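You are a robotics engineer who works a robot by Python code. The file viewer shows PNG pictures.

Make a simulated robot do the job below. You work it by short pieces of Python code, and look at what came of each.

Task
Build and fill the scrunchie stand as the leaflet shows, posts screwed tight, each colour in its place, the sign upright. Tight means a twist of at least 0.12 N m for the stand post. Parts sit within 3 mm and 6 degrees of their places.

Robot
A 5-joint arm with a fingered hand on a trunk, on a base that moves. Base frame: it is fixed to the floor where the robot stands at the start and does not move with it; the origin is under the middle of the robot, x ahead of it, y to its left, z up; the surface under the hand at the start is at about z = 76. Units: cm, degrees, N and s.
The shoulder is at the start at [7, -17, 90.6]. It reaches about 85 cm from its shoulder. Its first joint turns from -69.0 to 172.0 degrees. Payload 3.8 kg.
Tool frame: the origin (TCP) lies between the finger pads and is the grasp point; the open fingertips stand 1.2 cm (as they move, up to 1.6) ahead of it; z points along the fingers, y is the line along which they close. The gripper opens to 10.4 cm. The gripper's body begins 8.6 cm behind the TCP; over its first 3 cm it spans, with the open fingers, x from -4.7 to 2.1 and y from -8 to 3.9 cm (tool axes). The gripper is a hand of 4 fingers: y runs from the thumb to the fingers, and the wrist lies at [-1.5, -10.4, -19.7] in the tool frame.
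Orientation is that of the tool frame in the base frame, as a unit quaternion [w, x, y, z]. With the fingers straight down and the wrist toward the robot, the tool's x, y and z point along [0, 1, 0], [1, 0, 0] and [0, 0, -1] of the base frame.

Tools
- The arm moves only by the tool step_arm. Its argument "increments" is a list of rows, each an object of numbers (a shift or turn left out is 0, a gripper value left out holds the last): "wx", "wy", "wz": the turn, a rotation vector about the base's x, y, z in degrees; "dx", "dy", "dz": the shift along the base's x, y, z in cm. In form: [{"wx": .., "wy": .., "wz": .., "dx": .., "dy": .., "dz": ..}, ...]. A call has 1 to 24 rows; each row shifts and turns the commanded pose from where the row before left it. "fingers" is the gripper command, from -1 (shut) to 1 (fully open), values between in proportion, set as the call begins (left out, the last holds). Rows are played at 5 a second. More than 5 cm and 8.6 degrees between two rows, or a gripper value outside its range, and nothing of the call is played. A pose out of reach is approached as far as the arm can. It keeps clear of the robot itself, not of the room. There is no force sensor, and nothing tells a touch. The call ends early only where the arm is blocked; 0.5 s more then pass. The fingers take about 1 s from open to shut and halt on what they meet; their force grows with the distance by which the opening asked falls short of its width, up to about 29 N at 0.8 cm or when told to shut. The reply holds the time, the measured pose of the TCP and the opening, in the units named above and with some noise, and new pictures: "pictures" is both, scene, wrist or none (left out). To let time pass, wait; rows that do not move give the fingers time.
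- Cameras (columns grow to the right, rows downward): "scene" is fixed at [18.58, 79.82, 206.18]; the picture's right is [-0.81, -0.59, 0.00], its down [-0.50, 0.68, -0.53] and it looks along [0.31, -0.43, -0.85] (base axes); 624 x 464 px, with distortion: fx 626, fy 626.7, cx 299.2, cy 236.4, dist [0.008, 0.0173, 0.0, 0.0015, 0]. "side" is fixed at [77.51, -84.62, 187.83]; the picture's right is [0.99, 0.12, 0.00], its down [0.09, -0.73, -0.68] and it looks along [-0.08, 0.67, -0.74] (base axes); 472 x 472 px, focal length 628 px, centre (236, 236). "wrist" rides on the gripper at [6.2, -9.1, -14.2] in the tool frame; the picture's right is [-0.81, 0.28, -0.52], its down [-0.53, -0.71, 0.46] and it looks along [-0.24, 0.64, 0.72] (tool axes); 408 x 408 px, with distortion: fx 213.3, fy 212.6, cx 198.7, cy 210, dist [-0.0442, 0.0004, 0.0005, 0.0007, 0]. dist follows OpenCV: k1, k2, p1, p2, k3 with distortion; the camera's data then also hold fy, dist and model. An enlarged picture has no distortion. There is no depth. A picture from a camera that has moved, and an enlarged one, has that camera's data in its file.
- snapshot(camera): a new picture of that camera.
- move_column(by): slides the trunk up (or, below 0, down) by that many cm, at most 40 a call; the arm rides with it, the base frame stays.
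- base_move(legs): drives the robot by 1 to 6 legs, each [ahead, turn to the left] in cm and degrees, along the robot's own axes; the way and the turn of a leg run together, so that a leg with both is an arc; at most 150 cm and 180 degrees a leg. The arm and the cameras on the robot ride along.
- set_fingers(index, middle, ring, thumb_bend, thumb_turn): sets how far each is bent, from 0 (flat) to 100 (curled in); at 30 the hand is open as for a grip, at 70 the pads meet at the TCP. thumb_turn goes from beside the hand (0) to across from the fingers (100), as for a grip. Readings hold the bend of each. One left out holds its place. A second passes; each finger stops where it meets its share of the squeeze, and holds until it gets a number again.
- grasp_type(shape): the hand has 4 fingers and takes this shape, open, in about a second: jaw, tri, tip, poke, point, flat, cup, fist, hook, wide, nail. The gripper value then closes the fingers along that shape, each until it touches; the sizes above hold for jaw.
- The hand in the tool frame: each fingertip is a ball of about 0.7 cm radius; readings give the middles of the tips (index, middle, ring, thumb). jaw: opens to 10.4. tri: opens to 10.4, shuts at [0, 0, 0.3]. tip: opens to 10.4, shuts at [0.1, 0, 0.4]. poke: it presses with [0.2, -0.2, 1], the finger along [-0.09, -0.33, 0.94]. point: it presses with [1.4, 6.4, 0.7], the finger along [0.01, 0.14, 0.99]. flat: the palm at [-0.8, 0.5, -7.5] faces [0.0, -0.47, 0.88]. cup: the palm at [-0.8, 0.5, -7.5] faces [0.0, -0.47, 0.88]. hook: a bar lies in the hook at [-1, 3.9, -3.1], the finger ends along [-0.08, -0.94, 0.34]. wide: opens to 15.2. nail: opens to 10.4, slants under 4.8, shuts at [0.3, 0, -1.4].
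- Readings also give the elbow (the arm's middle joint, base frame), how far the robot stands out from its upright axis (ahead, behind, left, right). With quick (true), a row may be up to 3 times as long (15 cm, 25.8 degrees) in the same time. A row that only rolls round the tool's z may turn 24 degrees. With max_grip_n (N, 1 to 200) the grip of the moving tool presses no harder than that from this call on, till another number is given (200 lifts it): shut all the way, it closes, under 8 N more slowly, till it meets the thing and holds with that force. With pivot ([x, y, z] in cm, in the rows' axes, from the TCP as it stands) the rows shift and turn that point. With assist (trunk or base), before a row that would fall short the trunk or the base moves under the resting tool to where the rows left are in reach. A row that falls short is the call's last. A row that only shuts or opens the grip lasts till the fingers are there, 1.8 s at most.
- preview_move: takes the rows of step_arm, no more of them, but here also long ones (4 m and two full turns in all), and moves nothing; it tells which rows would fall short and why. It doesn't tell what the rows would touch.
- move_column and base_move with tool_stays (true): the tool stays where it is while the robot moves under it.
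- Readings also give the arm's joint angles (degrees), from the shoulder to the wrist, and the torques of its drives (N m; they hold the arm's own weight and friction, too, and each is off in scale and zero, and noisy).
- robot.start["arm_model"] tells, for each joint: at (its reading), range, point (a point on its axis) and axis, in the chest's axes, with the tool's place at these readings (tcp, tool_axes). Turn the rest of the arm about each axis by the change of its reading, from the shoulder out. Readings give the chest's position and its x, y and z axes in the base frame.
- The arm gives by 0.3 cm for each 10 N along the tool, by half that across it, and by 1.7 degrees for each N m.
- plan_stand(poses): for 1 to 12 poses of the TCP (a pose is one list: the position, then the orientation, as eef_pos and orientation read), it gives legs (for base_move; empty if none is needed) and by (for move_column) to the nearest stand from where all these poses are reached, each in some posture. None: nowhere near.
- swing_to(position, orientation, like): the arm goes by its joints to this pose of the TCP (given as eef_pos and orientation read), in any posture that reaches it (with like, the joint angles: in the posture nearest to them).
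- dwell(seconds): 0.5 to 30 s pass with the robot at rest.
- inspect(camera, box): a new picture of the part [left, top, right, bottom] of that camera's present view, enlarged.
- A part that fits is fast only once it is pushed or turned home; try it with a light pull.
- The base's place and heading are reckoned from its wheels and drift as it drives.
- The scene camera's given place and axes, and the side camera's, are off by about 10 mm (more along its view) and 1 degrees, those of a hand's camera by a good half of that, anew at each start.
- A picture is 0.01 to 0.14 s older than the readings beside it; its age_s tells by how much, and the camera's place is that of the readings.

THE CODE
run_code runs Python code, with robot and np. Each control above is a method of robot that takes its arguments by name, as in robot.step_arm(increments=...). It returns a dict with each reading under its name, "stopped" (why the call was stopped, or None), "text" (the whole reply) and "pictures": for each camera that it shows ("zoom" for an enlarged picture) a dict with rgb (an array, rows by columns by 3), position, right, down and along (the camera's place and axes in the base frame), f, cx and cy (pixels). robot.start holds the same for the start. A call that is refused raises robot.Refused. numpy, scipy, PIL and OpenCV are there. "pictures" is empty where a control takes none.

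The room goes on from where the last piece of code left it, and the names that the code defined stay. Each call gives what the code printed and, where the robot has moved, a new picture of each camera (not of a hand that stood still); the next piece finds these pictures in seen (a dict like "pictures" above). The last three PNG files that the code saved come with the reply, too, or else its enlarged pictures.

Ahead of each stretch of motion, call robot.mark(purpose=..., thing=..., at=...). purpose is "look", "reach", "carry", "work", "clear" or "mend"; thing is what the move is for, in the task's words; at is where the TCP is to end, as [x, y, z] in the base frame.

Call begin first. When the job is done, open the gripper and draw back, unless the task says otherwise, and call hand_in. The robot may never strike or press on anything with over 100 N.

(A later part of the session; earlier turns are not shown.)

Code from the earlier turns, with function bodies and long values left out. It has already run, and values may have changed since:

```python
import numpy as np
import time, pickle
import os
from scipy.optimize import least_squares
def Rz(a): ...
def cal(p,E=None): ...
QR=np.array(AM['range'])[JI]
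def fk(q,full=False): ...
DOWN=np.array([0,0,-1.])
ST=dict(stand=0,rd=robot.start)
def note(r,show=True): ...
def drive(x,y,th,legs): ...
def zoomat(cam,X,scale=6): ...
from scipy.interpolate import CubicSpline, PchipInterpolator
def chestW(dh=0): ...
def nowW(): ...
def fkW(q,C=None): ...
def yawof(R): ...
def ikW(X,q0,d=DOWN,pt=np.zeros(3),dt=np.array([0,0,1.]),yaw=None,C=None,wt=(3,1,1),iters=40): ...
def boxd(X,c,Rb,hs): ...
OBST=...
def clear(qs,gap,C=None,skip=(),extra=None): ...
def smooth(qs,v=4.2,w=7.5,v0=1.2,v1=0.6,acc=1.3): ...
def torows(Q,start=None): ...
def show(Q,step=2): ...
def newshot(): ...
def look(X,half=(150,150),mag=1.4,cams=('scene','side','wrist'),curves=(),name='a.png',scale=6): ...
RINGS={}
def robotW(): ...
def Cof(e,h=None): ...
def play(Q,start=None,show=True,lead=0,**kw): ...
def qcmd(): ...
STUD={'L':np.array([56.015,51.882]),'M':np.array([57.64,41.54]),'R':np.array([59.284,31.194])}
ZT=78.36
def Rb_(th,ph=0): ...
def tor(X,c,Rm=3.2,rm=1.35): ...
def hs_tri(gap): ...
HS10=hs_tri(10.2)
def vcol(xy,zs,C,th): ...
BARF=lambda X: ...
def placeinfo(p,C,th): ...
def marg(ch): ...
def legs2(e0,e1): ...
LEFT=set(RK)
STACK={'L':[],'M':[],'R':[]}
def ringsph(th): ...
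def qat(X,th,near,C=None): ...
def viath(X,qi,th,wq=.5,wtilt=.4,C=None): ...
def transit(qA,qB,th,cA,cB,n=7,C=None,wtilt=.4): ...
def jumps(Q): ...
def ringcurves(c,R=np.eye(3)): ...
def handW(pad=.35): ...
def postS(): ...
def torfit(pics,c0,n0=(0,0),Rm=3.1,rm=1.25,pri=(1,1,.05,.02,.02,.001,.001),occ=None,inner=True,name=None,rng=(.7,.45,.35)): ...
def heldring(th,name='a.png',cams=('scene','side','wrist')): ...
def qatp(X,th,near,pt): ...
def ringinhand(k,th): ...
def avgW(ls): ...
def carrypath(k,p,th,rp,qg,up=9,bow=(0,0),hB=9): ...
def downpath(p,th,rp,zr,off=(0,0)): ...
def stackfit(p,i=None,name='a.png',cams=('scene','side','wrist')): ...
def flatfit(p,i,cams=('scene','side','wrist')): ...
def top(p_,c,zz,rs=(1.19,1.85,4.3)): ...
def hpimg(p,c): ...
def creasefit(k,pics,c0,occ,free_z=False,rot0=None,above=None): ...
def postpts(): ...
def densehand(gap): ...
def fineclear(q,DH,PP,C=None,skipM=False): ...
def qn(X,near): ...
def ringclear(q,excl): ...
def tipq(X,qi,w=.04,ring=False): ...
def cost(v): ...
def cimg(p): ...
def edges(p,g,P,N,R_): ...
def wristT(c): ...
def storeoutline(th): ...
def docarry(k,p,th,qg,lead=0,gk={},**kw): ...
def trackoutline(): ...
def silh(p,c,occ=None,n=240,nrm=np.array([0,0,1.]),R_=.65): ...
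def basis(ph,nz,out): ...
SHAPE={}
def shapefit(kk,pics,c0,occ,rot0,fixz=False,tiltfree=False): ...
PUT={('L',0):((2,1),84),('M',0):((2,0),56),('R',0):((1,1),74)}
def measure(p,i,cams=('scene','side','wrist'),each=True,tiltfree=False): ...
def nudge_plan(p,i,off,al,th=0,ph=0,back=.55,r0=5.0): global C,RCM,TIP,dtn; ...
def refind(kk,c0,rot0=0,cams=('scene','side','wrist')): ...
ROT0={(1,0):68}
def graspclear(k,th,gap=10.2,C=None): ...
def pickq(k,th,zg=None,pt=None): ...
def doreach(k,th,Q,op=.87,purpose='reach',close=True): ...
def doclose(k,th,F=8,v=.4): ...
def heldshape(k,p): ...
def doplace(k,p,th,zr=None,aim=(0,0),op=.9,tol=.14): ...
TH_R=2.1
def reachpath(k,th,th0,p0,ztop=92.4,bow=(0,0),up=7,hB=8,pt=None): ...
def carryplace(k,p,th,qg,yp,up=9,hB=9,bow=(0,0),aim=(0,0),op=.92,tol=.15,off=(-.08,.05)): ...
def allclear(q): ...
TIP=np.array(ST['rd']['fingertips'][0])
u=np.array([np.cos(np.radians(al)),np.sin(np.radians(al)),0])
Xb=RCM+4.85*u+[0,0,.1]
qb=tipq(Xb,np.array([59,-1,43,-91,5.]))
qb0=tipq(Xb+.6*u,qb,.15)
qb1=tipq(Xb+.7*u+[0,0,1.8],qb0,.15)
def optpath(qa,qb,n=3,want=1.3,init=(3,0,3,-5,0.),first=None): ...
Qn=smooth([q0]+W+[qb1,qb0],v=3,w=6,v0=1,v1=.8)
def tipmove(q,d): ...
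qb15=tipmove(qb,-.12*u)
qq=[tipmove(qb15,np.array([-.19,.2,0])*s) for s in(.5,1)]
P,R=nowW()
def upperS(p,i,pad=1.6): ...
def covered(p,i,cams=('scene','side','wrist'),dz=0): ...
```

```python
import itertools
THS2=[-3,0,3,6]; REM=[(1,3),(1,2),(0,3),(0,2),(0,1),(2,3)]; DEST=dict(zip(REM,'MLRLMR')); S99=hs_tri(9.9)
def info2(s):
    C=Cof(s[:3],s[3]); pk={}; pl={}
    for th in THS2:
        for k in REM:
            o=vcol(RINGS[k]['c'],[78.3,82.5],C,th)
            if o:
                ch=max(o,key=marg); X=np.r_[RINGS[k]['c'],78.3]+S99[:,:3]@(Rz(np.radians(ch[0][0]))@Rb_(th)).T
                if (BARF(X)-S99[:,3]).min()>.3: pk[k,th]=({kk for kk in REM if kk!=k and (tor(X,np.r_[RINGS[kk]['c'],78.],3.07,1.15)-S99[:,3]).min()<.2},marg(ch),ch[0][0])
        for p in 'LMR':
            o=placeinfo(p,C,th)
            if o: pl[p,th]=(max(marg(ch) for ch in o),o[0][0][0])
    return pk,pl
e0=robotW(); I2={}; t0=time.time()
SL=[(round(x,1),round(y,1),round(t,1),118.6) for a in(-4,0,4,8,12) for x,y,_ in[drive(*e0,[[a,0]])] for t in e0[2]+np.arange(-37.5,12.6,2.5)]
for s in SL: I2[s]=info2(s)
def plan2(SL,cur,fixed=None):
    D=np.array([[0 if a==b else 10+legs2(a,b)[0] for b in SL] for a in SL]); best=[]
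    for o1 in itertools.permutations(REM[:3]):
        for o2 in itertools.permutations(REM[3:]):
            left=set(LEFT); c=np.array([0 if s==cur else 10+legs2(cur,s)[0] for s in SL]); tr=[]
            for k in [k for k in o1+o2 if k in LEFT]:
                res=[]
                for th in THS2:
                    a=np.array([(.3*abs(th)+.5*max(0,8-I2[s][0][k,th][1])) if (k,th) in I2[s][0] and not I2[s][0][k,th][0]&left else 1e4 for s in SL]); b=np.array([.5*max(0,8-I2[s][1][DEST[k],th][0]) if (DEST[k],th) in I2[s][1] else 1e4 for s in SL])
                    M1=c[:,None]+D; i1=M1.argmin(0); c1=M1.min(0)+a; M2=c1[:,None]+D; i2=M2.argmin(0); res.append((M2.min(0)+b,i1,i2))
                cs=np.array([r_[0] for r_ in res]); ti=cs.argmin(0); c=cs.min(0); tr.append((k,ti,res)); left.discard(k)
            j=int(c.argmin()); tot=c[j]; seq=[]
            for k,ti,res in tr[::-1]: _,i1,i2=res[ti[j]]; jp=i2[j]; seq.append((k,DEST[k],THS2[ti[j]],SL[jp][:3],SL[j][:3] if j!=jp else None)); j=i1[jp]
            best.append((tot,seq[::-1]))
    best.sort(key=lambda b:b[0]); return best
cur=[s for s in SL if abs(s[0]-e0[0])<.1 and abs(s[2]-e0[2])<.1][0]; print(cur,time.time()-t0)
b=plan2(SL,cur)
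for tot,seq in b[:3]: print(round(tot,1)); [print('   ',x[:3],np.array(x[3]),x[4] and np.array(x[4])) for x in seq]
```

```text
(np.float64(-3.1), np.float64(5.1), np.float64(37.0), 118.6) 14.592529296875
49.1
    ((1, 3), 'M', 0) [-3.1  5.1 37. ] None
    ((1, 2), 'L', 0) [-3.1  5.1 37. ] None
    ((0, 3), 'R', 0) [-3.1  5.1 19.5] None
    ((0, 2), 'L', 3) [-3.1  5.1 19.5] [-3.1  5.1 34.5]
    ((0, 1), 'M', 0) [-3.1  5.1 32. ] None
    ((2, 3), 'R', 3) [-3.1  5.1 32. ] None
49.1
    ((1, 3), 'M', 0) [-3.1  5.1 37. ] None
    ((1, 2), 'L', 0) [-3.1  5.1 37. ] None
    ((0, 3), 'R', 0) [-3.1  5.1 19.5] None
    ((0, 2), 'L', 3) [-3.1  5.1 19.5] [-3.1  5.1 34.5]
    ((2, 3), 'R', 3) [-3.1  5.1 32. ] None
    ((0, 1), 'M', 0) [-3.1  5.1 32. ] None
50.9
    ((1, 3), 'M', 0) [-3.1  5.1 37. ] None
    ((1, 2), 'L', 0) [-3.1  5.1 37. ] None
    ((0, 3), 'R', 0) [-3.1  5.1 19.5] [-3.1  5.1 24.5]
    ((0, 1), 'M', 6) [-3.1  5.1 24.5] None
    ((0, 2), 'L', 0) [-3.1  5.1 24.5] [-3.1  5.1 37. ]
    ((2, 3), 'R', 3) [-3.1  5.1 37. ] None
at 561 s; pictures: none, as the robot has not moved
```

```python
for k in[(1,3),(1,2)]:
    for t_ in(-3,0,2,4): o=vcol(RINGS[k]['c'],[78.3,82.5],chestW(),t_); print(k,t_,graspclear(k,t_,10.),o and (o[0][0][1].round(),o[0][1][1].round()))
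k=(1,3); th=0; ST['tgt']=k; qg=pickq(k,th); q0=qcmd()
qo=viath([61.5,33.5,93.2],qb1+[0,3,12,-8,5],0,wtilt=.02); qa=qat(fkW(qg[2])[0]+[0,0,1],th,qg[2]); d=fkW(qa)[0]-fkW(qo)[0]
W=optpath(qb1,qo,n=2,init=(0,0,0,0,0.))
qs=[q0,qb1]+W+[qo]+transit(qo,qa,0,np.array([0,0,4])+d*[.1,.2,0],np.array([0,0,8])-d*[.25,.15,0],wtilt=.3)+[qa]+qg[::-1]
Q=smooth(qs,v=4.8,w=8.4,v0=1.,v1=.6); show(Q,1); print(jumps(Q),clear(Q[4:],10.2,skip=('table',))); print(np.round([allclear(q) for q in Q[:9]],1).T); print(Q.round()[::2])
print(robot.preview_move(increments=torows(Q,ST['cmd'])[:24])['text'][:300])
```

```text
(1, 3) -3 (-97, {(1, 2): -0.11}) (array([ 37.,  48.,  38., -95.,  97.]), array([  39.,   50.,   41., -103.,   98.]))
(1, 3) 0 (-103, {(1, 2): 0.2}) (array([ 37.,  47.,  37., -96., 103.]), array([  40.,   49.,   41., -103.,  105.]))
(1, 3) 2 (-107, {(1, 2): 0.44}) (array([ 37.,  47.,  37., -96., 108.]), array([  40.,   49.,   41., -104.,  109.]))
(1, 3) 4 (-110, {(1, 2): 0.69}) (array([ 37.,  47.,  38., -97., 112.]), array([  40.,   49.,   41., -105.,  113.]))
(1, 2) -3 (-76, {(1, 3): -0.23}) (array([  26.,   42.,   66., -102.,   90.]), array([  29.,   43.,   68., -110.,   91.]))
(1, 2) 0 (-82, {(1, 3): -0.2}) (array([  26.,   42.,   66., -103.,   96.]), array([  29.,   43.,   68., -111.,   97.]))
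(1, 2) 2 (-85, {(1, 3): -0.12}) []
(1, 2) 4 None []
31 [[59.0, 34.2, 85.9, 26.0], [60.0, 33.9, 88.4, 23.9], [61.2, 33.6, 92.2, 20.2], [61.8, 32.3, 94.0, 14.0], [61.8, 29.1, 93.8, 16.0], [61.8, 26.8, 94.2, 20.7], [63.2, 23.4, 94.1, 18.3], [63.2, 19.7, 94.0, 11.1], [65.3, 16.8, 94.1, 11.8], [67.1, 15.8, 93.8, 18.5], [67.9, 14.9, 93.6, 25.7], [67.7, 14.1, 93.5, 33.2], [66.7, 13.2, 93.6, 40.7], [65.0, 11.9, 93.7, 48.0], [64.1, 9.2, 92.9, 52.2], [64.4, 5.9, 92.4, 52.6], [65.0, 2.8, 92.2, 51.7], [65.5, -0.5, 91.8, 50.1], [65.8, -3.7, 91.0, 48.1], [66.0, -6.9, 90.2, 45.4], [66.4, -10.0, 89.4, 41.4], [66.7, -12.9, 88.6, 36.5], [67.1, -15.6, 87.7, 30.6], [67.5, -18.2, 86.9, 24.0], [67.7, -20.3, 86.1, 17.2], [68.0, -21.9, 85.5, 10.1], [68.0, -23.4, 84.7, 4.0], [68.0, -25.8, 83.2, 0.3], [68.0, -26.1, 80.9, 0.0], [68.0, -26.1, 79.2, 0.0], [68.0, -26.1, 78.3, 0.0]]
(array([ 7.5,  3.8, 13.6,  4.9,  7. ]), np.float64(5.0)) {'R': (4.9, 0, 10), 'rings': (-0.2, 26, 10), 'board': (0.4, 26, 4)}
[[ 2.1  2.3  3.3  3.9  4.8  6.4  8.  10.6 12.7]
 [ 2.8  5.2  8.8 10.3  9.9 10.3 11.6 13.2 15.3]
 [ 3.3  5.3  8.9 11.  10.1 10.  11.6 13.7 15.6]
 [ 1.5  4.3  8.6 11.4 12.3 13.8 17.2 20.6 23.1]]
[[  60.   -1.   43.  -92.    5.]
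 [  61.    1.   54.  -98.   10.]
 [  55.    5.   70. -104.   11.]
 [  54.   10.   74. -110.   21.]
 [  48.   18.   84. -110.   27.]
 [  60.   19.   57. -110.   28.]
 [  72.   20.   30. -110.   30.]
 [  79.   24.   10. -110.   34.]
 [  79.   31.    8. -110.   43.]
 [  77.   37.    9. -110.   53.]
 [  72.   42.   13. -110.   64.]
 [  64.   46.   21. -110.   75.]
 [  53.   48.   33. -110.   88.]
 [  43.   49.   43. -109.  101.]
 [  39.   49.   39. -101.  104.]
 [  37.   47.   37.  -96.  103.]]
every row is in reach
fingertips at the last pose, as now bent (base frame): [[67.2, -24.3, 84.7], [65.5, -24.4, 85.1], [66.5, -20.0, 92.9], [68.1, -13.6, 88.2]]
at 561 s; pictures: scene, wrist, side
```

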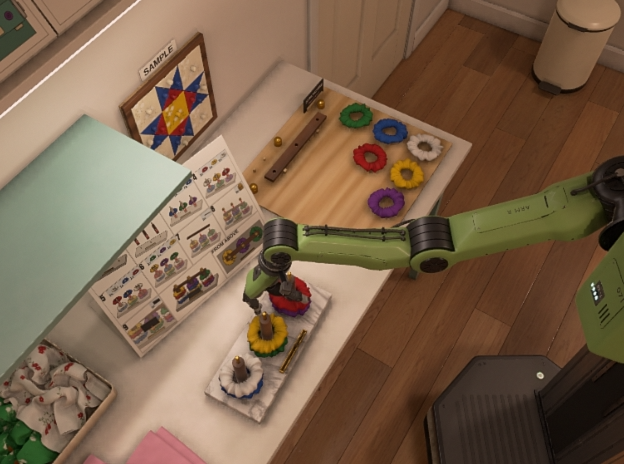

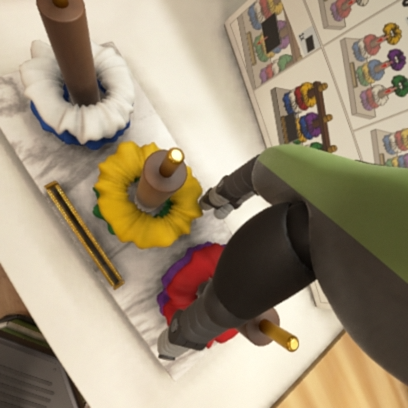

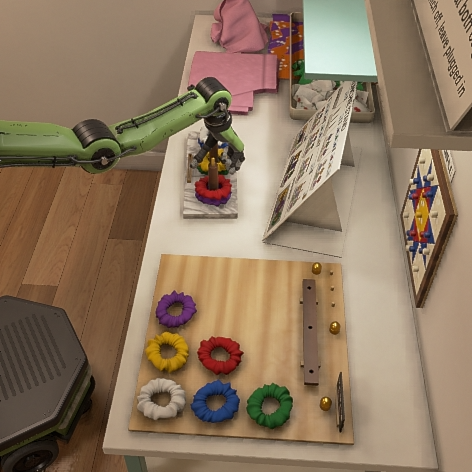

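```python
def obsfast(C,S,skip=(),want={}):
    fs=[(fn,want.get(k,3.0)) for k,fn in OBST.items() if k not in skip]; c,Rc=C
    def f(Qd):
        X=[];r=[];PR=[]
        for q in Qd:
            P,R,pts,_=fk(q,True); PR.append((P,R)); X.append(np.vstack([P+S[:,:3]@R.T,pts[2],.5*(pts[2]+pts[3]),pts[3]]))
        X=np.array(X)@Rc.T+c; r=np.r_[S[:,3],6.5,5,5]; n=len(Qd); Xf=X.reshape(-1,3)
        return np.array([w-(fn(Xf).reshape(n,-1)-r).min(1) for fn,w in fs]).T,PR
    return f
def flow(pre,post,gap,th=0,extra=None,n=5,wtilt=.02,skip=('wall','table'),want={},C=None,init=None,dt=None):
    """joint waypoints between the fixed pieces pre and post: smooth, short, clear of things"""
    C=C or chestW(); S=hs_tri(gap) if np.isscalar(gap) else gap; S=S if extra is None else np.vstack([S,extra]); F=obsfast(C,S,skip,want); qa,qb=pre[-1],post[0]; dt=Rb_(th).T@DOWN if dt is None else dt
    A,B=fk(qa)[0],fk(qb)[0]; us=np.linspace(0,1,n+2); us=.5*us+.25*(1-np.cos(np.pi*us)); ss=np.linspace(0,1,4*(n+1)+1); ss=(.5*ss+.25*(1-np.cos(np.pi*ss)))[1:-1]
    L_=np.linalg.norm(B-A); tA=(qa-pre[-2])/np.linalg.norm(A-fk(pre[-2])[0]); tB=(post[1]-qb)/np.linalg.norm(fk(post[1])[0]-B)
    W0=np.array([qa+(qb-qa)*s for s in us[1:-1]]) if init is None else init
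    v0,_=F([qa,qb]); allow=np.maximum(0,v0[0][None]-ss[:,None]*L_*.45)+np.maximum(0,v0[1][None]-(1-ss[:,None])*L_*.45)
    sp=lambda W:CubicSpline(us,np.vstack([qa,W,qb]),bc_type=((1,tA*min(L_,25)*.9),(1,tB*min(L_,25)*.9)))
    def cost(v):
        s_=sp(v.reshape(n,5)); Qd=s_(ss); viol,PR=F(Qd); P=np.array([A]+[p for p,R in PR]+[B]); tl=np.array([(R@dt)[:2]*57.3 for p,R in PR])
        return np.r_[np.maximum(0,viol-allow).ravel()*3,tl.ravel()*wtilt,s_(ss,2).ravel()*.0012*(50/max(L_,25))**.5,np.diff(P,axis=0).ravel()*.25,np.maximum(0,QR[:,0]+5-Qd).ravel(),np.maximum(0,Qd-QR[:,1]+5).ravel(),np.maximum(0,15-Qd[:,2])]
    so=least_squares(cost,W0.ravel(),max_nfev=14); return list(pre)+list(sp(so.x.reshape(n,5))(ss[1::2]))+list(post)
t0=time.time(); th=3; qg=pickq(k,th); qa=qat(fkW(qg[2])[0]+[0,0,.6],th,qg[2])
qs=flow([q0,qb1]+W+[qo],[qa]+qg[::-1],10.2,th); print(time.time()-t0)
Q=smooth(qs,v=4.8,w=8.4,v0=1.,v1=.6); show(Q,1); print(jumps(Q),clear(Q[4:],10.2,skip=('table',))); print(Q.round()[::2])
```

```text
2.305544376373291
24 [[59.0, 34.1, 85.9, 26.0], [60.1, 33.9, 88.5, 23.7], [61.3, 33.6, 92.5, 19.8], [63.5, 30.3, 93.9, 18.1], [65.4, 26.2, 93.5, 18.1], [66.9, 22.5, 92.9, 18.4], [68.1, 19.1, 92.3, 18.5], [68.9, 15.8, 91.5, 18.9], [69.6, 12.8, 90.9, 18.9], [70.2, 10.0, 90.4, 18.5], [70.7, 7.1, 89.8, 18.1], [71.0, 4.4, 89.2, 17.6], [71.3, 1.6, 88.6, 16.7], [71.4, -1.3, 88.0, 15.6], [71.4, -4.2, 87.4, 14.2], [71.4, -7.3, 86.7, 12.5], [71.1, -10.7, 86.1, 10.4], [70.6, -14.4, 85.5, 7.9], [69.9, -18.5, 84.8, 5.1], [69.0, -22.4, 84.1, 3.0], [68.2, -25.4, 83.3, 2.8], [68.0, -26.1, 81.1, 3.0], [68.0, -26.1, 79.3, 3.0], [68.0, -26.1, 78.3, 3.0]]
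(array([1.5, 4.1, 7. , 4.1, 6.4]), np.float64(5.0)) {'R': (5.5, 0, 10), 'leafsup': (5.0, 2, 1), 'leaflet': (4.6, 3, 0), 'rings': (0.2, 19, 10), 'board': (0.4, 19, 4)}
[[  60.   -1.   43.  -93.    5.]
 [  61.    1.   55.  -98.    9.]
 [  59.    9.   61. -102.   19.]
 [  56.   16.   63. -104.   30.]
 [  53.   22.   63. -106.   42.]
 [  51.   27.   63. -107.   55.]
 [  49.   31.   61. -109.   68.]
 [  48.   36.   57. -110.   80.]
 [  46.   40.   53. -110.   93.]
 [  43.   45.   48. -109.  104.]
 [  41.   49.   42. -106.  110.]
 [  38.   48.   38.  -98.  110.]]
at 561 s; pictures: none, as the robot has not moved
```

```python
doreach(k,th,Q,op=1.0); yp=yawof(nowW()[1]); newshot(); c=np.r_[RINGS[k]['c'],78.05]; look(c,half=(230,230),mag=1.,curves=ringcurves(c))
def carryplan(k,p,th,qg,T,zr):
    rp=ST['rp']; q=max(placeinfo(p,chestW(),th),key=marg)[-1][1]; qd=[]
    for z_ in np.linspace(93.1,zr,5): q=qatp([*T,z_],th,q,rp); qd.append(q)
    qs=flow(qg,qd[:2],8.4,th,ringsph(th),wtilt=.04,want=dict(rings=2.,bar=2.,board=3.))[:-1]
    Q1=smooth(qs,v=4.8,w=8.4,v0=1.1,v1=1.7,acc=1.6); Q=np.vstack([Q1,smooth(qd,v=3.2,v0=1.9,v1=.55)])
    cl=clear(Q1[1:],8.4,extra=ringsph(th),skip=('table',)); print('carry',len(Q),cl,jumps(Q),clear(Q[len(Q1):],10.,skip=('table',p)))
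    assert min(cl.get(n,(9,))[0] for n in('L','M','R','leaflet','leafsup'))>1.3; return Q
Q=carryplan(k,'M',th,qg,STUD['M'],83.87); show(Q,1)
```

```text
t 566.4 gap 9.95 q [ 37.8  47.3  36.8 -96.2 109.3] tq [ 9.69 11.71  3.9  -0.24  0.05] err [ 0.09 -0.02 -0.04] [ 0.27 -0.07  0.1 ] world [ 68.11 -26.08  78.29] yaw -108.3
[[0.86, 5.79, 0.26], [-0.8, 5.81, 0.38], [-0.03, -5.83, 0.14]] [30.0, 30.0, 95.0, 13.0, 97.0]
closed t 567.5 9.06 [37.0, 37.0, 98.0, 34.0, 98.0] [[0.89, 4.86, 0.49], [-0.85, 5.06, 0.44], [-2.49, -0.74, -5.98], [0.03, -4.75, 0.53]]
in hand [-0.1   0.14  0.21]
carry 28 {'rings': (3.0, 0, 28), 'board': (4.6, 0, 20), 'leaflet': (5.5, 13, 0), 'leafsup': (5.6, 14, 0), 'R': (4.1, 17, 26), 'M': (2.1, 21, 34), 'L': (6.0, 21, 21)} (array([2.1, 4.4, 4.6, 5.1, 6.3]), np.float64(7.3)) {'L': (5.5, 4, 2), 'stacks': (1.3, 4, 4), 'marble': (4.6, 4, 4), 'R': (5.2, 4, 15), 'slot': (3.9, 4, 10)}
28 [[68.0, -26.1, 80.2, 3.0], [68.4, -25.0, 83.0, 2.9], [69.8, -20.7, 84.1, 4.0], [70.8, -16.7, 85.0, 6.1], [71.6, -13.2, 85.8, 7.9], [72.0, -9.8, 86.5, 9.4], [72.3, -6.7, 87.3, 10.5], [72.4, -3.7, 88.1, 11.2], [72.4, -0.8, 88.8, 11.6], [72.2, 2.0, 89.5, 11.8], [71.9, 4.8, 90.3, 11.5], [71.5, 7.6, 90.9, 11.0], [70.9, 10.4, 91.6, 10.4], [70.3, 13.3, 92.2, 9.5], [69.5, 16.3, 92.8, 8.5], [68.5, 19.5, 93.5, 7.4], [67.4, 22.9, 94.3, 6.0], [66.0, 26.6, 95.2, 4.7], [64.4, 30.6, 96.4, 3.5], [62.2, 34.7, 96.9, 3.2], [60.0, 38.0, 96.8, 3.4], [58.3, 39.8, 95.2, 3.0], [57.5, 40.4, 93.3, 3.0], [57.5, 40.4, 91.1, 3.0], [57.5, 40.4, 88.4, 3.0], [57.5, 40.4, 86.3, 3.0], [57.5, 40.4, 84.9, 3.0], [57.5, 40.4, 84.1, 3.0]]
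at 567 s; pictures: scene, wrist, side, a.png
```

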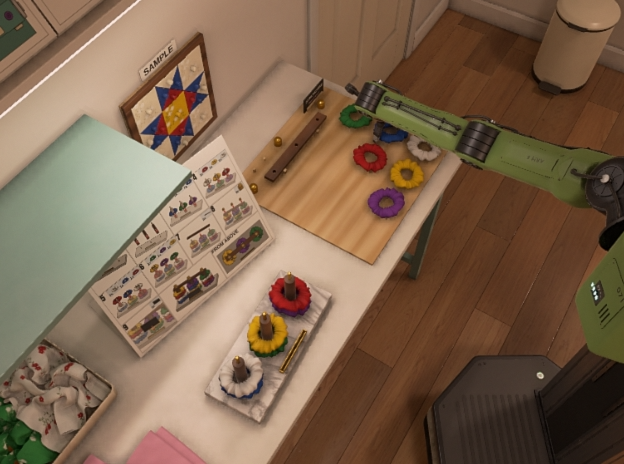

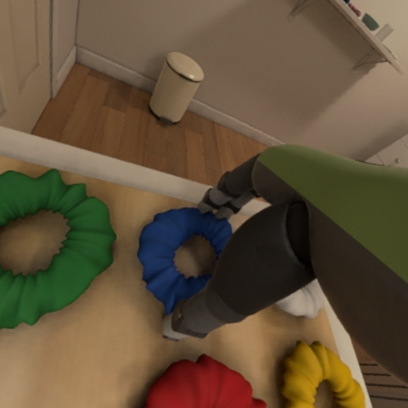

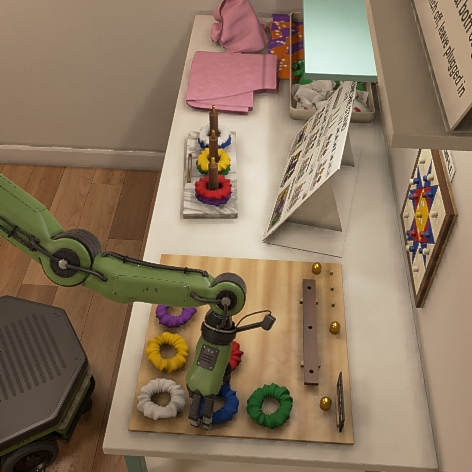

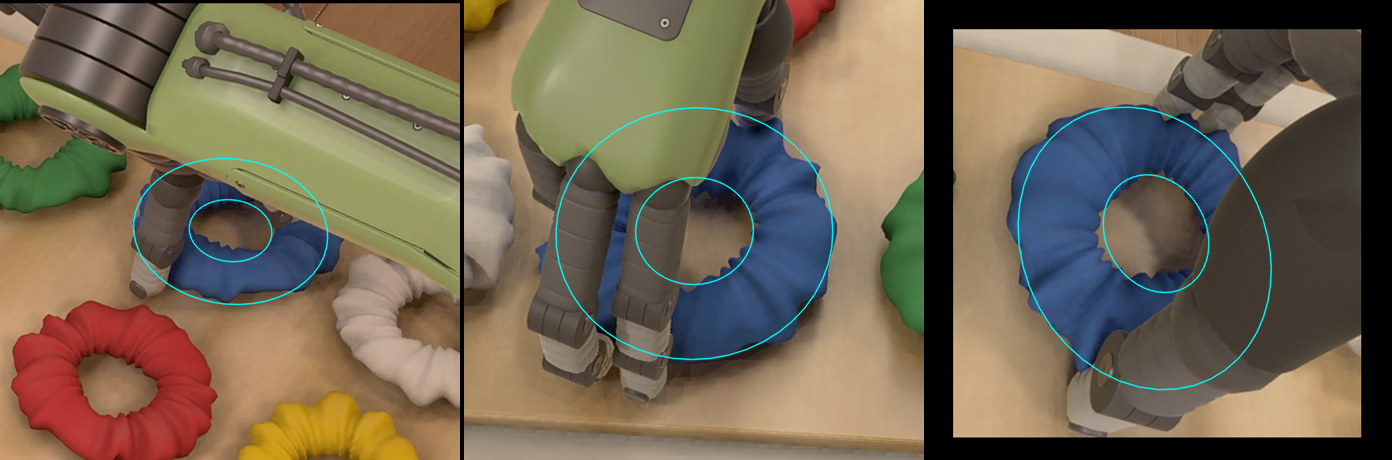

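```python
def setdown(k,p,th,yp,Q,aim=(0,0),op=.92,tol=.15,zr=None):
    aim=np.array(aim,float); zr=78.06+1.51+TH_R*len(STACK[p])+.25 if zr is None else zr
    robot.mark(purpose='carry',thing=RINGS[k]['col']+' scrunchie',at=[*STUD[p].round(1).tolist(),round(zr+.2,1)])
    def held():
        f=np.array(ST['rd']['fingertips']); assert not ST['rd']['stopped'] and f[:2,1].min()-f[3,1]>9.15,f
        PUT[p,len(STACK[p])]=(k,yawof(nowW()[1])-yp+ROT0.get(k,0)); LEFT.discard(k); ST['tgt']=None; ST['rp'],ST['rn']=trackoutline(); return heldshape(k,p)
    if Q is not None and len(Q)<=24: play(Q,start=ST['cmd']); X,c0=held()
    else:
        if Q is not None: n=max(i for i,q in enumerate(Q) if fkW(q)[0][2]>92.9)+1; play(Q[:n],start=ST['cmd'])
        X,c0=held(); rp=ST['rp']+nowW()[1].T@(np.clip(X-c0,-.3,.3)*[.5,.5,0])
        r=play(downpath(p,th,rp,zr,aim+[-.08,.03]),start=ST['cmd']); assert not r['stopped']; X,c0=heldshape(k,p)
    e=(.55*X+.45*c0)[:2]-STUD[p]-aim; rp=ST['rp']
    if np.linalg.norm(e)>tol:
        q=qcmd(); X=fkW(q)[0]+fkW(q)[1]@rp; r=play(qatp(X-np.r_[e*.85,.05],th,q,rp)[None],start=ST['cmd']); heldshape(k,p)
    robot.mark(purpose='clear',thing=RINGS[k]['col']+' scrunchie',at=[*STUD[p].round(1).tolist(),93])
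    r=note(robot.step_arm(increments=[{}],fingers=op),False); print('open t',r['t'],r['bend'],np.array(r['fingertips'])[[0,1,3]].tolist()); STACK[p].append(RINGS[k]['col'])
    o=measure(p,len(STACK[p])-1); stackfit(p); return o
storeoutline(th); o_=setdown(k,'M',th,yp,Q)
```

```text
t 573.3 gap 9.03 q [ 50.   -6.4  75.  -88.2  -2. ] tq [17.77 -2.3   5.15  0.55  0.01] err [0.   0.08 0.  ] [ 0.   -0.12  0.14] world [57.52 40.47 93.32] yaw 43.6
moved in hand [ 0.03 -0.05 -0.06] turned [-0.2 -1.2  0.5] 311 / 319
held ring: arm [-0.06  0.06] cameras [0.   0.16] z 93.17 93.21 (150, np.float64(0.095), 766)
t 574.7 gap 9.03 q [ 42.8  -6.1  69.2 -75.3  -2.8] tq [16.29 -2.04  5.76  0.59 -0.04] err [-0.07  0.03 -0.12] [-0.15 -0.18  0.25] world [57.39 40.42 84.05] yaw 43.4
held ring: arm [-0.18  0.01] cameras [-0.14  0.08] z 83.9 83.93 (149, np.float64(0.095), 565)
t 575.3 gap 9.03 q [ 43.   -5.9  68.8 -75.   -2.4] tq [17.35 -2.05  5.81  0.55  0.03] err [ 0.05 -0.11 -0.01] [-0.06 -0.21 -0.03] world [57.66 40.25 84.11] yaw 42.9
held ring: arm [ 0.08 -0.17] cameras [0.06 0.02] z 83.96 83.91 (149, np.float64(0.096), 561)
open t 576.5 [33.0, 32.0, 97.0, 33.0, 97.0] [[0.87, 5.35, 0.4], [-0.83, 5.76, 0.42], [0.08, -5.65, 0.34]]
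M 2 blue all (array([0.06, 0.  , 0.17]), array([0., 0.]), 149, np.float64(0.124), 843)
      scene (array([ 0.08, -0.03, -0.  ]), array([-0., -0.]), 148, np.float64(0.094), 299)
      side (array([ 0.09,  0.07, -0.  ]), array([0., 0.]), 149, np.float64(0.114), 257)
      wrist (array([ 0.02,  0.01, -0.  ]), array([0., 0.]), 152, np.float64(0.179), 283)
M 2 ring off [-0.03  0.02  0.1 ] tilt [ 0.1 -0.2] [122, 84, 113]
at 577 s; pictures: scene, wrist, side, b.png, a.png
```

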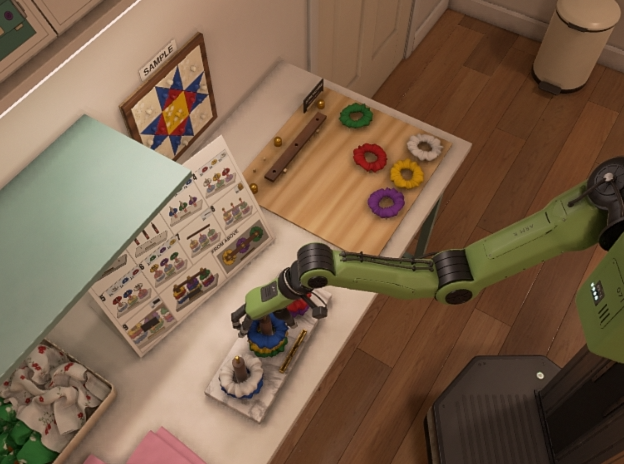

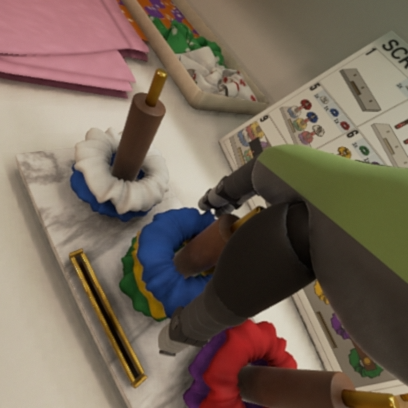

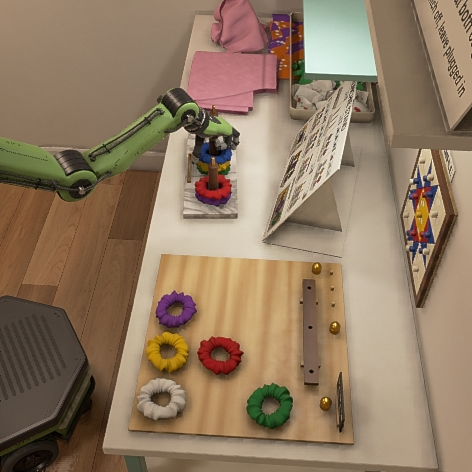

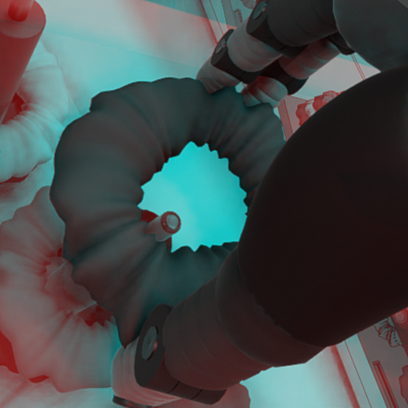

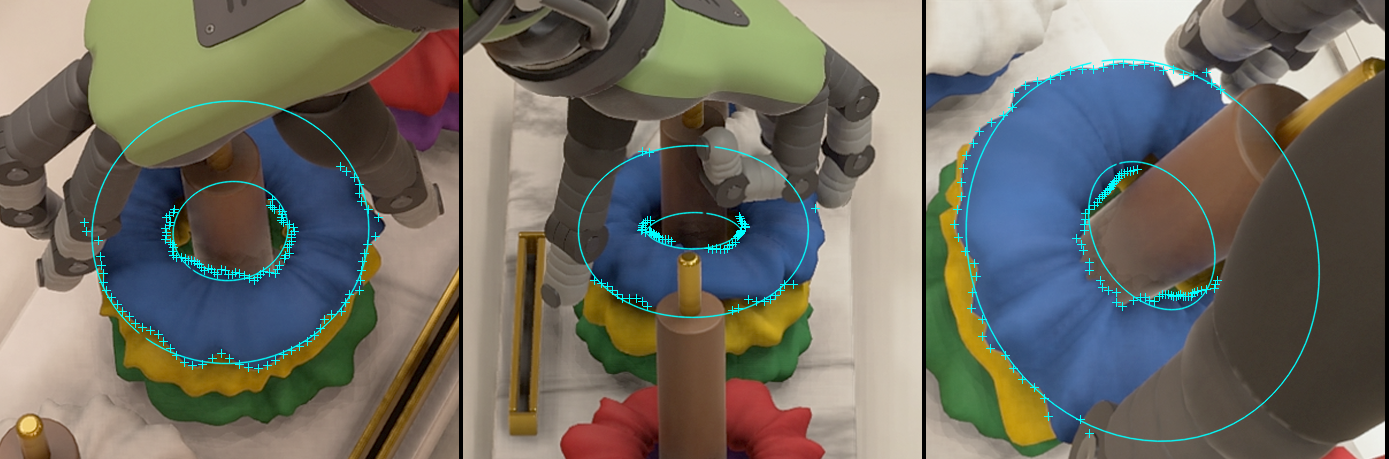

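```python
TH_R=2.16
def reachplan(k,th,th0,p0,ztop=92.4):
    ST['tgt']=k; qg=pickq(k,th); q=qcmd(); pre=[q]; P=fkW(q)[0]
    for z_ in np.linspace(P[2],ztop,3)[1:]: q=qat([P[0],P[1],z_],th0,q); pre.append(q)
    qs=flow(pre,qg[::-1],10.2,th,want=dict(rings=2.,bar=2.,board=3.))
    Q=smooth(qs,v=4.8,w=8.4,v0=1.4,v1=.6,acc=1.5); n0=int(np.argmax([fkW(u)[0][2]>ztop-.5 for u in Q]))
    c1,c2=clear(Q[n0:],10.2,skip=('table',)),clear(Q[:n0+1],10.2,skip=('table',p0)); print('reach',len(Q),c1,c2,jumps(Q))
    assert min(c1.get(n,(9,))[0] for n in('L','M','R','leaflet','leafsup'))>1.4; return Q,qg
k=(1,2); th=0; print(graspclear(k,th)); Q,qg=reachplan(k,th,3,'M'); show(Q,1); ST['tgt']=None; print([round((tor(fkW(q)[0]+HS10[:,:3]@fkW(q)[1].T,np.r_[RINGS[k]['c'],78.],3.07,1.1)-HS10[:,3]).min(),2) for q in Q[-7:]]); ST['tgt']=k
```

```text
(-82, {})
reach 23 {'M': (3.9, 1, 0), 'R': (2.7, 2, 10), 'stacks': (2.9, 3, 0), 'marble': (4.5, 4, 0), 'leaflet': (2.9, 7, 0), 'board': (0.4, 20, 0), 'rings': (4.1, 20, 8)} {'L': (5.7, 0, 1), 'stacks': (1.3, 0, 4), 'slot': (6.0, 0, 10)} (array([2.5, 3.7, 2.4, 6.3, 7.1]), np.float64(4.6))
23 [[57.6, 40.4, 86.2, 3.0], [57.7, 40.4, 89.6, 3.0], [58.0, 38.8, 92.2, 3.0], [59.1, 34.7, 90.3, 6.0], [60.3, 30.8, 88.1, 8.9], [61.6, 27.1, 85.9, 10.7], [62.8, 24.2, 84.3, 11.0], [63.9, 21.5, 83.4, 11.4], [65.0, 18.9, 82.8, 11.4], [65.9, 16.2, 82.5, 11.6], [66.6, 13.6, 82.2, 11.8], [67.3, 11.0, 82.2, 11.8], [67.8, 8.3, 82.1, 11.8], [68.2, 5.6, 82.1, 11.5], [68.4, 2.8, 82.0, 10.9], [68.6, -0.1, 82.0, 9.9], [68.6, -3.3, 81.9, 8.4], [68.4, -6.9, 81.8, 6.4], [68.1, -10.5, 81.9, 3.9], [67.6, -13.8, 82.4, 1.4], [67.3, -15.6, 81.1, 0.1], [67.3, -15.5, 79.3, 0.0], [67.3, -15.5, 78.3, 0.0]]
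[np.float64(3.13), np.float64(1.01), np.float64(1.39), np.float64(2.23), np.float64(2.17), np.float64(1.18), np.float64(1.0)]
at 577 s; pictures: none, as the robot has not moved
```

```python
FILL=np.array([[0,0,-1,2.],[0,3,-.8,1.8],[0,-3,-.8,1.8],[-1.3,0,-4,2.4]])
def reachplan(k,th,th0,p0,ztop=92.4,pre=None):
    ST['tgt']=k; qg=pickq(k,th)
    if pre is None:
        q=qcmd(); pre=[q]; P=fkW(q)[0]
        for z_ in np.linspace(P[2],ztop,3)[1:]: q=qat([P[0],P[1],z_],th0,q); pre.append(q)
    ST['tgt']=None; A,B=fkW(pre[-1])[0],fkW(qg[2])[0]; init=np.array([viath(fkW(pre[-1]+(qg[2]-pre[-1])*s)[0]*[1,1,0]+[0,0,(A[2]+(B[2]-A[2])*s**2.5)+3*np.sin(np.pi*s)**.5],pre[-1]+(qg[2]-pre[-1])*s,th,wtilt=.02) for s in(.12,.29,.5,.71,.88)])
    qs=flow(pre,qg[::-1],10.2,th,FILL,want=dict(rings=2.8,bar=2.5,board=5.5,leaflet=3.5),init=init); ST['tgt']=k
    Q=smooth(qs,v=4.8,w=8.4,v0=1.4,v1=.6,acc=1.5); n0=int(np.argmax([fkW(u)[0][2]>ztop-.5 for u in Q]))
    c1,c2=clear(Q[n0:],10.2,skip=('table',),extra=FILL),clear(Q[:n0+1],10.2,skip=('table',p0)); print('reach',len(Q),c1,c2,jumps(Q))
    assert min(c1.get(n,(9,))[0] for n in('L','M','R','leaflet','leafsup') if n!=p0)>1.4; return Q,qg
Q,qg=reachplan(k,th,3,'M'); show(Q,1)
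```

```text
reach 22 {'M': (2.0, 0, 19), 'R': (3.0, 2, 21), 'leafsup': (5.7, 5, 0), 'leaflet': (5.7, 7, 0), 'board': (0.4, 19, 0), 'rings': (3.6, 19, 22)} {'L': (5.7, 0, 1), 'stacks': (1.3, 0, 4)} (array([3.3, 4.5, 2.6, 5.6, 6.9]), np.float64(4.4))
22 [[57.6, 40.4, 86.3, 3.0], [57.6, 40.4, 89.9, 3.0], [58.6, 39.1, 93.9, 2.7], [61.1, 35.3, 94.8, 2.6], [63.3, 31.2, 94.8, 3.9], [64.7, 27.4, 94.1, 5.7], [65.8, 24.0, 93.4, 7.5], [66.8, 20.9, 92.6, 8.9], [67.5, 17.9, 91.9, 10.1], [68.2, 15.0, 91.2, 10.9], [68.8, 12.1, 90.5, 11.4], [69.3, 9.2, 89.8, 11.7], [69.7, 6.3, 89.1, 11.6], [70.1, 3.3, 88.5, 11.1], [70.4, 0.0, 87.8, 10.2], [70.6, -3.5, 87.3, 9.0], [70.6, -7.5, 86.5, 7.5], [69.8, -11.5, 85.3, 5.2], [68.2, -14.4, 83.6, 1.9], [67.3, -15.6, 81.3, 0.2], [67.3, -15.5, 79.4, 0.0], [67.3, -15.5, 78.3, 0.0]]
at 577 s; pictures: none, as the robot has not moved
```

```python
def carryplan(k,p,th,qg,T,zr):
    rp=ST['rp']; q=max(placeinfo(p,chestW(),th),key=marg)[-1][1]; qd=[]
    for z_ in np.linspace(93.1,zr,5): q=qatp([*T,z_],th,q,rp); qd.append(q)
    A,B=fkW(qg[2])[0],fkW(qd[0])[0]; init=np.array([viath(fkW(qg[2]+(qd[0]-qg[2])*s)[0]*[1,1,0]+[0,0,(B[2]+(A[2]-B[2])*(1-s)**2.2)+3.5*np.sin(np.pi*s)**.5],qg[2]+(qd[0]-qg[2])*s,th,wtilt=.02) for s in(.12,.29,.5,.71,.88)])
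    qs=flow(qg,qd[:2],8.4,th,np.vstack([ringsph(th),FILL[3:]]),wtilt=.04,want=dict(rings=2.5,bar=2.5,board=4.,leaflet=3.5),init=init)[:-1]
    Q1=smooth(qs,v=4.8,w=8.4,v0=1.1,v1=1.7,acc=1.6); Q=np.vstack([Q1,smooth(qd,v=3.2,v0=1.9,v1=.55)])
    cl=clear(Q1[1:],8.4,extra=ringsph(th),skip=('table',)); print('carry',len(Q),cl,jumps(Q),clear(Q[len(Q1):],10.,skip=('table',p)))
    assert min(cl.get(n,(9,))[0] for n in('L','M','R','leaflet','leafsup'))>1.3 and all(fkW(q)[0][2]>93 for q in Q1 if fkW(q)[0][1]>26); return Q
doreach(k,th,Q,op=1.0); yp=yawof(nowW()[1]); storeoutline(th)
Q=carryplan(k,'L',th,qg,STUD['L'],84.1); show(Q,2); o_=setdown(k,'L',th,yp,Q)
```

```text
t 581.5 gap 9.68 q [  26.    41.6   65.3 -103.1   95.7] tq [10.65 10.87  4.61 -0.14  0.11] err [-0.06 -0.14 -0.21] [ 0.09  0.35 -0.06] world [ 67.27 -15.65  78.09] yaw -81.7
[[0.92, 5.83, 0.25], [-0.82, 5.93, 0.32], [0.01, -5.85, 0.17]] [30.0, 30.0, 95.0, 34.0, 97.0]
closed t 582.8 8.1 [39.0, 38.0, 99.0, 40.0, 99.0] [[0.87, 4.73, 0.41], [-0.82, 4.87, 0.37], [-2.51, -0.73, -6.15], [0.0, -4.73, 0.29]]
in hand [0.07 0.07 0.03]
carry 27 {'rings': (3.8, 0, 31), 'board': (4.4, 0, 34), 'leaflet': (3.3, 9, 0), 'leafsup': (3.3, 11, 5), 'R': (3.2, 14, 10), 'M': (3.9, 16, 26), 'L': (2.0, 20, 21)} (array([2.7, 3.8, 3.1, 4. , 6.7]), np.float64(4.4)) {'M': (4.8, 2, 11), 'stacks': (1.3, 4, 0), 'marble': (4.7, 4, 0), 'slot': (4.3, 4, 10)}
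Traceback (most recent call last):
  File "code194", line 10, in <module>
    Q=carryplan(k,'L',th,qg,STUD['L'],84.1); show(Q,2); o_=setdown(k,'L',th,yp,Q)
  File "code194", line 8, in carryplan
    assert min(cl.get(n,(9,))[0] for n in('L','M','R','leaflet','leafsup'))>1.3 and all(fkW(q)[0][2]>93 for q in Q1 if fkW(q)[0][1]>26); return Q
           ^^^^^^^^^^^^^^^^^^^^^^^^^^^^^^^^^^^^^^^^^^^^^^^^^^^^^^^^^^^^^^^^^^^^^^^^^^^^^^^^^^^^^^^^^^^^^^^^^^^^^^^^^^^^^^^^^^^^^^^^^^^^
AssertionError
at 583 s; pictures: scene, wrist, side, 1037_zoom.png
```

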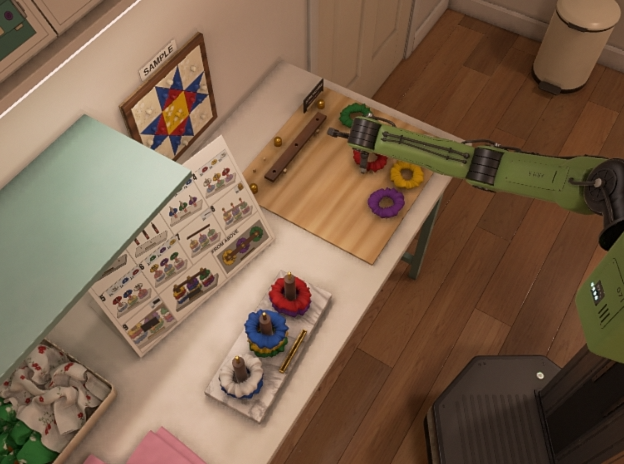

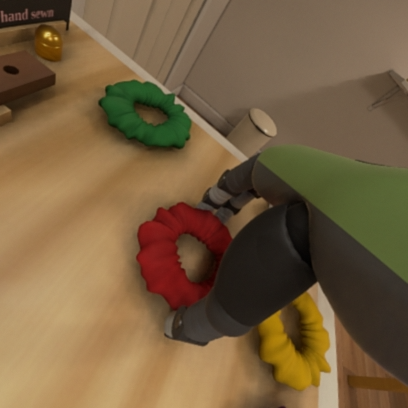

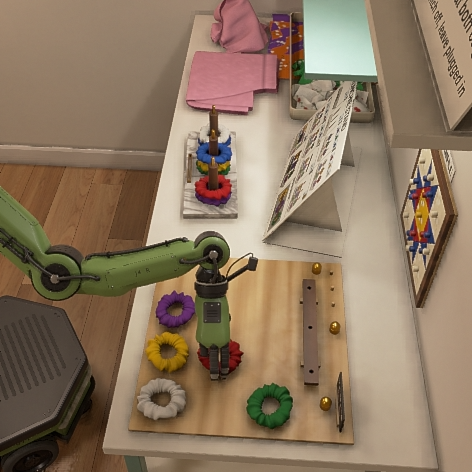

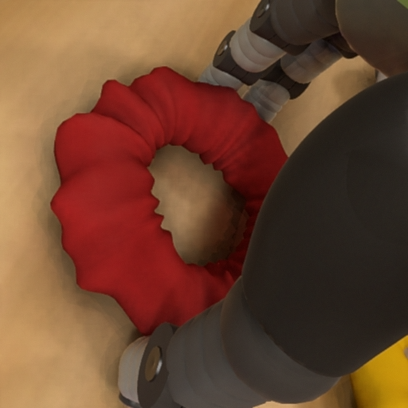

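```python
KEEP={'keep':lambda X:boxd(X,np.array([62.,40.5,84.]),Rz(np.radians(8)),[11,13.5,6.5])}
def obsfast(C,S,skip=(),want={}):
    fs=[(fn,want.get(k,3.0 if k!='keep' else 2.5)) for k,fn in (OBST|KEEP).items() if k not in skip]; c,Rc=C
    def f(Qd):
        X=[];r=[];PR=[]
        for q in Qd:
            P,R,pts,_=fk(q,True); PR.append((P,R)); X.append(np.vstack([P+S[:,:3]@R.T,pts[2],.5*(pts[2]+pts[3]),pts[3]]))
        X=np.array(X)@Rc.T+c; r=np.r_[S[:,3],6.5,5,5]; n=len(Qd); Xf=X.reshape(-1,3)
        return np.array([w-(fn(Xf).reshape(n,-1)-r).min(1) for fn,w in fs]).T,PR
    return f
Q=carryplan(k,'L',th,qg,STUD['L'],84.1); show(Q,2); o_=setdown(k,'L',th,yp,Q)
```

```text
carry 27 {'rings': (3.8, 0, 31), 'board': (4.5, 0, 33), 'leaflet': (5.0, 9, 0), 'leafsup': (4.9, 11, 4), 'R': (5.0, 14, 10), 'M': (5.4, 16, 26), 'L': (2.0, 20, 21)} (array([2.7, 3.9, 3.6, 4. , 6.6]), np.float64(4.3)) {'M': (4.8, 2, 11), 'stacks': (1.3, 4, 0), 'marble': (4.7, 4, 0), 'slot': (4.3, 4, 10)}
27 [[67.3, -15.5, 80.1, 0.0], [69.2, -10.6, 84.2, 4.7], [70.4, -2.8, 86.5, 9.2], [70.5, 4.0, 88.5, 11.8], [70.3, 10.3, 90.7, 12.6], [69.9, 16.5, 92.5, 12.0], [69.0, 22.8, 94.1, 10.3], [67.5, 29.7, 95.4, 7.7], [64.7, 37.8, 96.8, 4.2], [60.5, 45.9, 97.9, 1.4], [56.8, 50.3, 95.1, 0.6], [56.2, 50.7, 90.9, 0.0], [56.2, 50.7, 86.3, 0.0], [56.2, 50.7, 84.1, 0.0]]
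t 587.8 gap 7.85 q [ 64.1 -12.9  43.4 -71.4  -9.5] tq [20.16 -2.79  5.78  0.6   0.01] err [ 0.11 -0.07 -0.17] [ 0.08 -0.14 -0.09] world [56.35 50.63 92.96] yaw 56.2
moved in hand [-0.01 -0.05 -0.04] turned [-0.5 -0.   0.8] 311 / 311
held ring: arm [ 0.1  -0.11] cameras [ 0.09 -0.24] z 92.96 92.89 (139, np.float64(0.111), 706)
t 589.2 gap 7.84 q [ 62.  -12.4  29.8 -55.7  -9.8] tq [19.75 -2.19  6.08  0.46  0.04] err [ 0.09  0.03 -0.17] [-0.07 -0.22 -0.1 ] world [56.26 50.87 83.97] yaw 55.8
held ring: arm [0.01 0.13] cameras [-0.03  0.02] z 83.97 83.92 (141, np.float64(0.105), 462)
open t 590.7 [32.0, 32.0, 95.0, 35.0, 98.0] [[0.9, 5.57, 0.42], [-0.91, 5.69, 0.46], [-0.02, -5.62, 0.15]]
L 2 red all (array([-0.1 ,  0.07,  0.01]), array([-0.,  0.]), 138, np.float64(0.109), 833)
      scene (array([-0.05,  0.  , -0.  ]), array([ 0., -0.]), 140, np.float64(0.096), 284)
      side (array([-0.04,  0.11, -0.  ]), array([-0.,  0.]), 134, np.float64(0.121), 250)
      wrist (array([-0.19,  0.11, -0.  ]), array([-0.,  0.]), 137, np.float64(0.083), 303)
L 2 ring off [-0.16  0.15 -0.04] tilt [3.  0.4] [113, 91, 114]
at 591 s; pictures: scene, wrist, side, b.png, a.png
```

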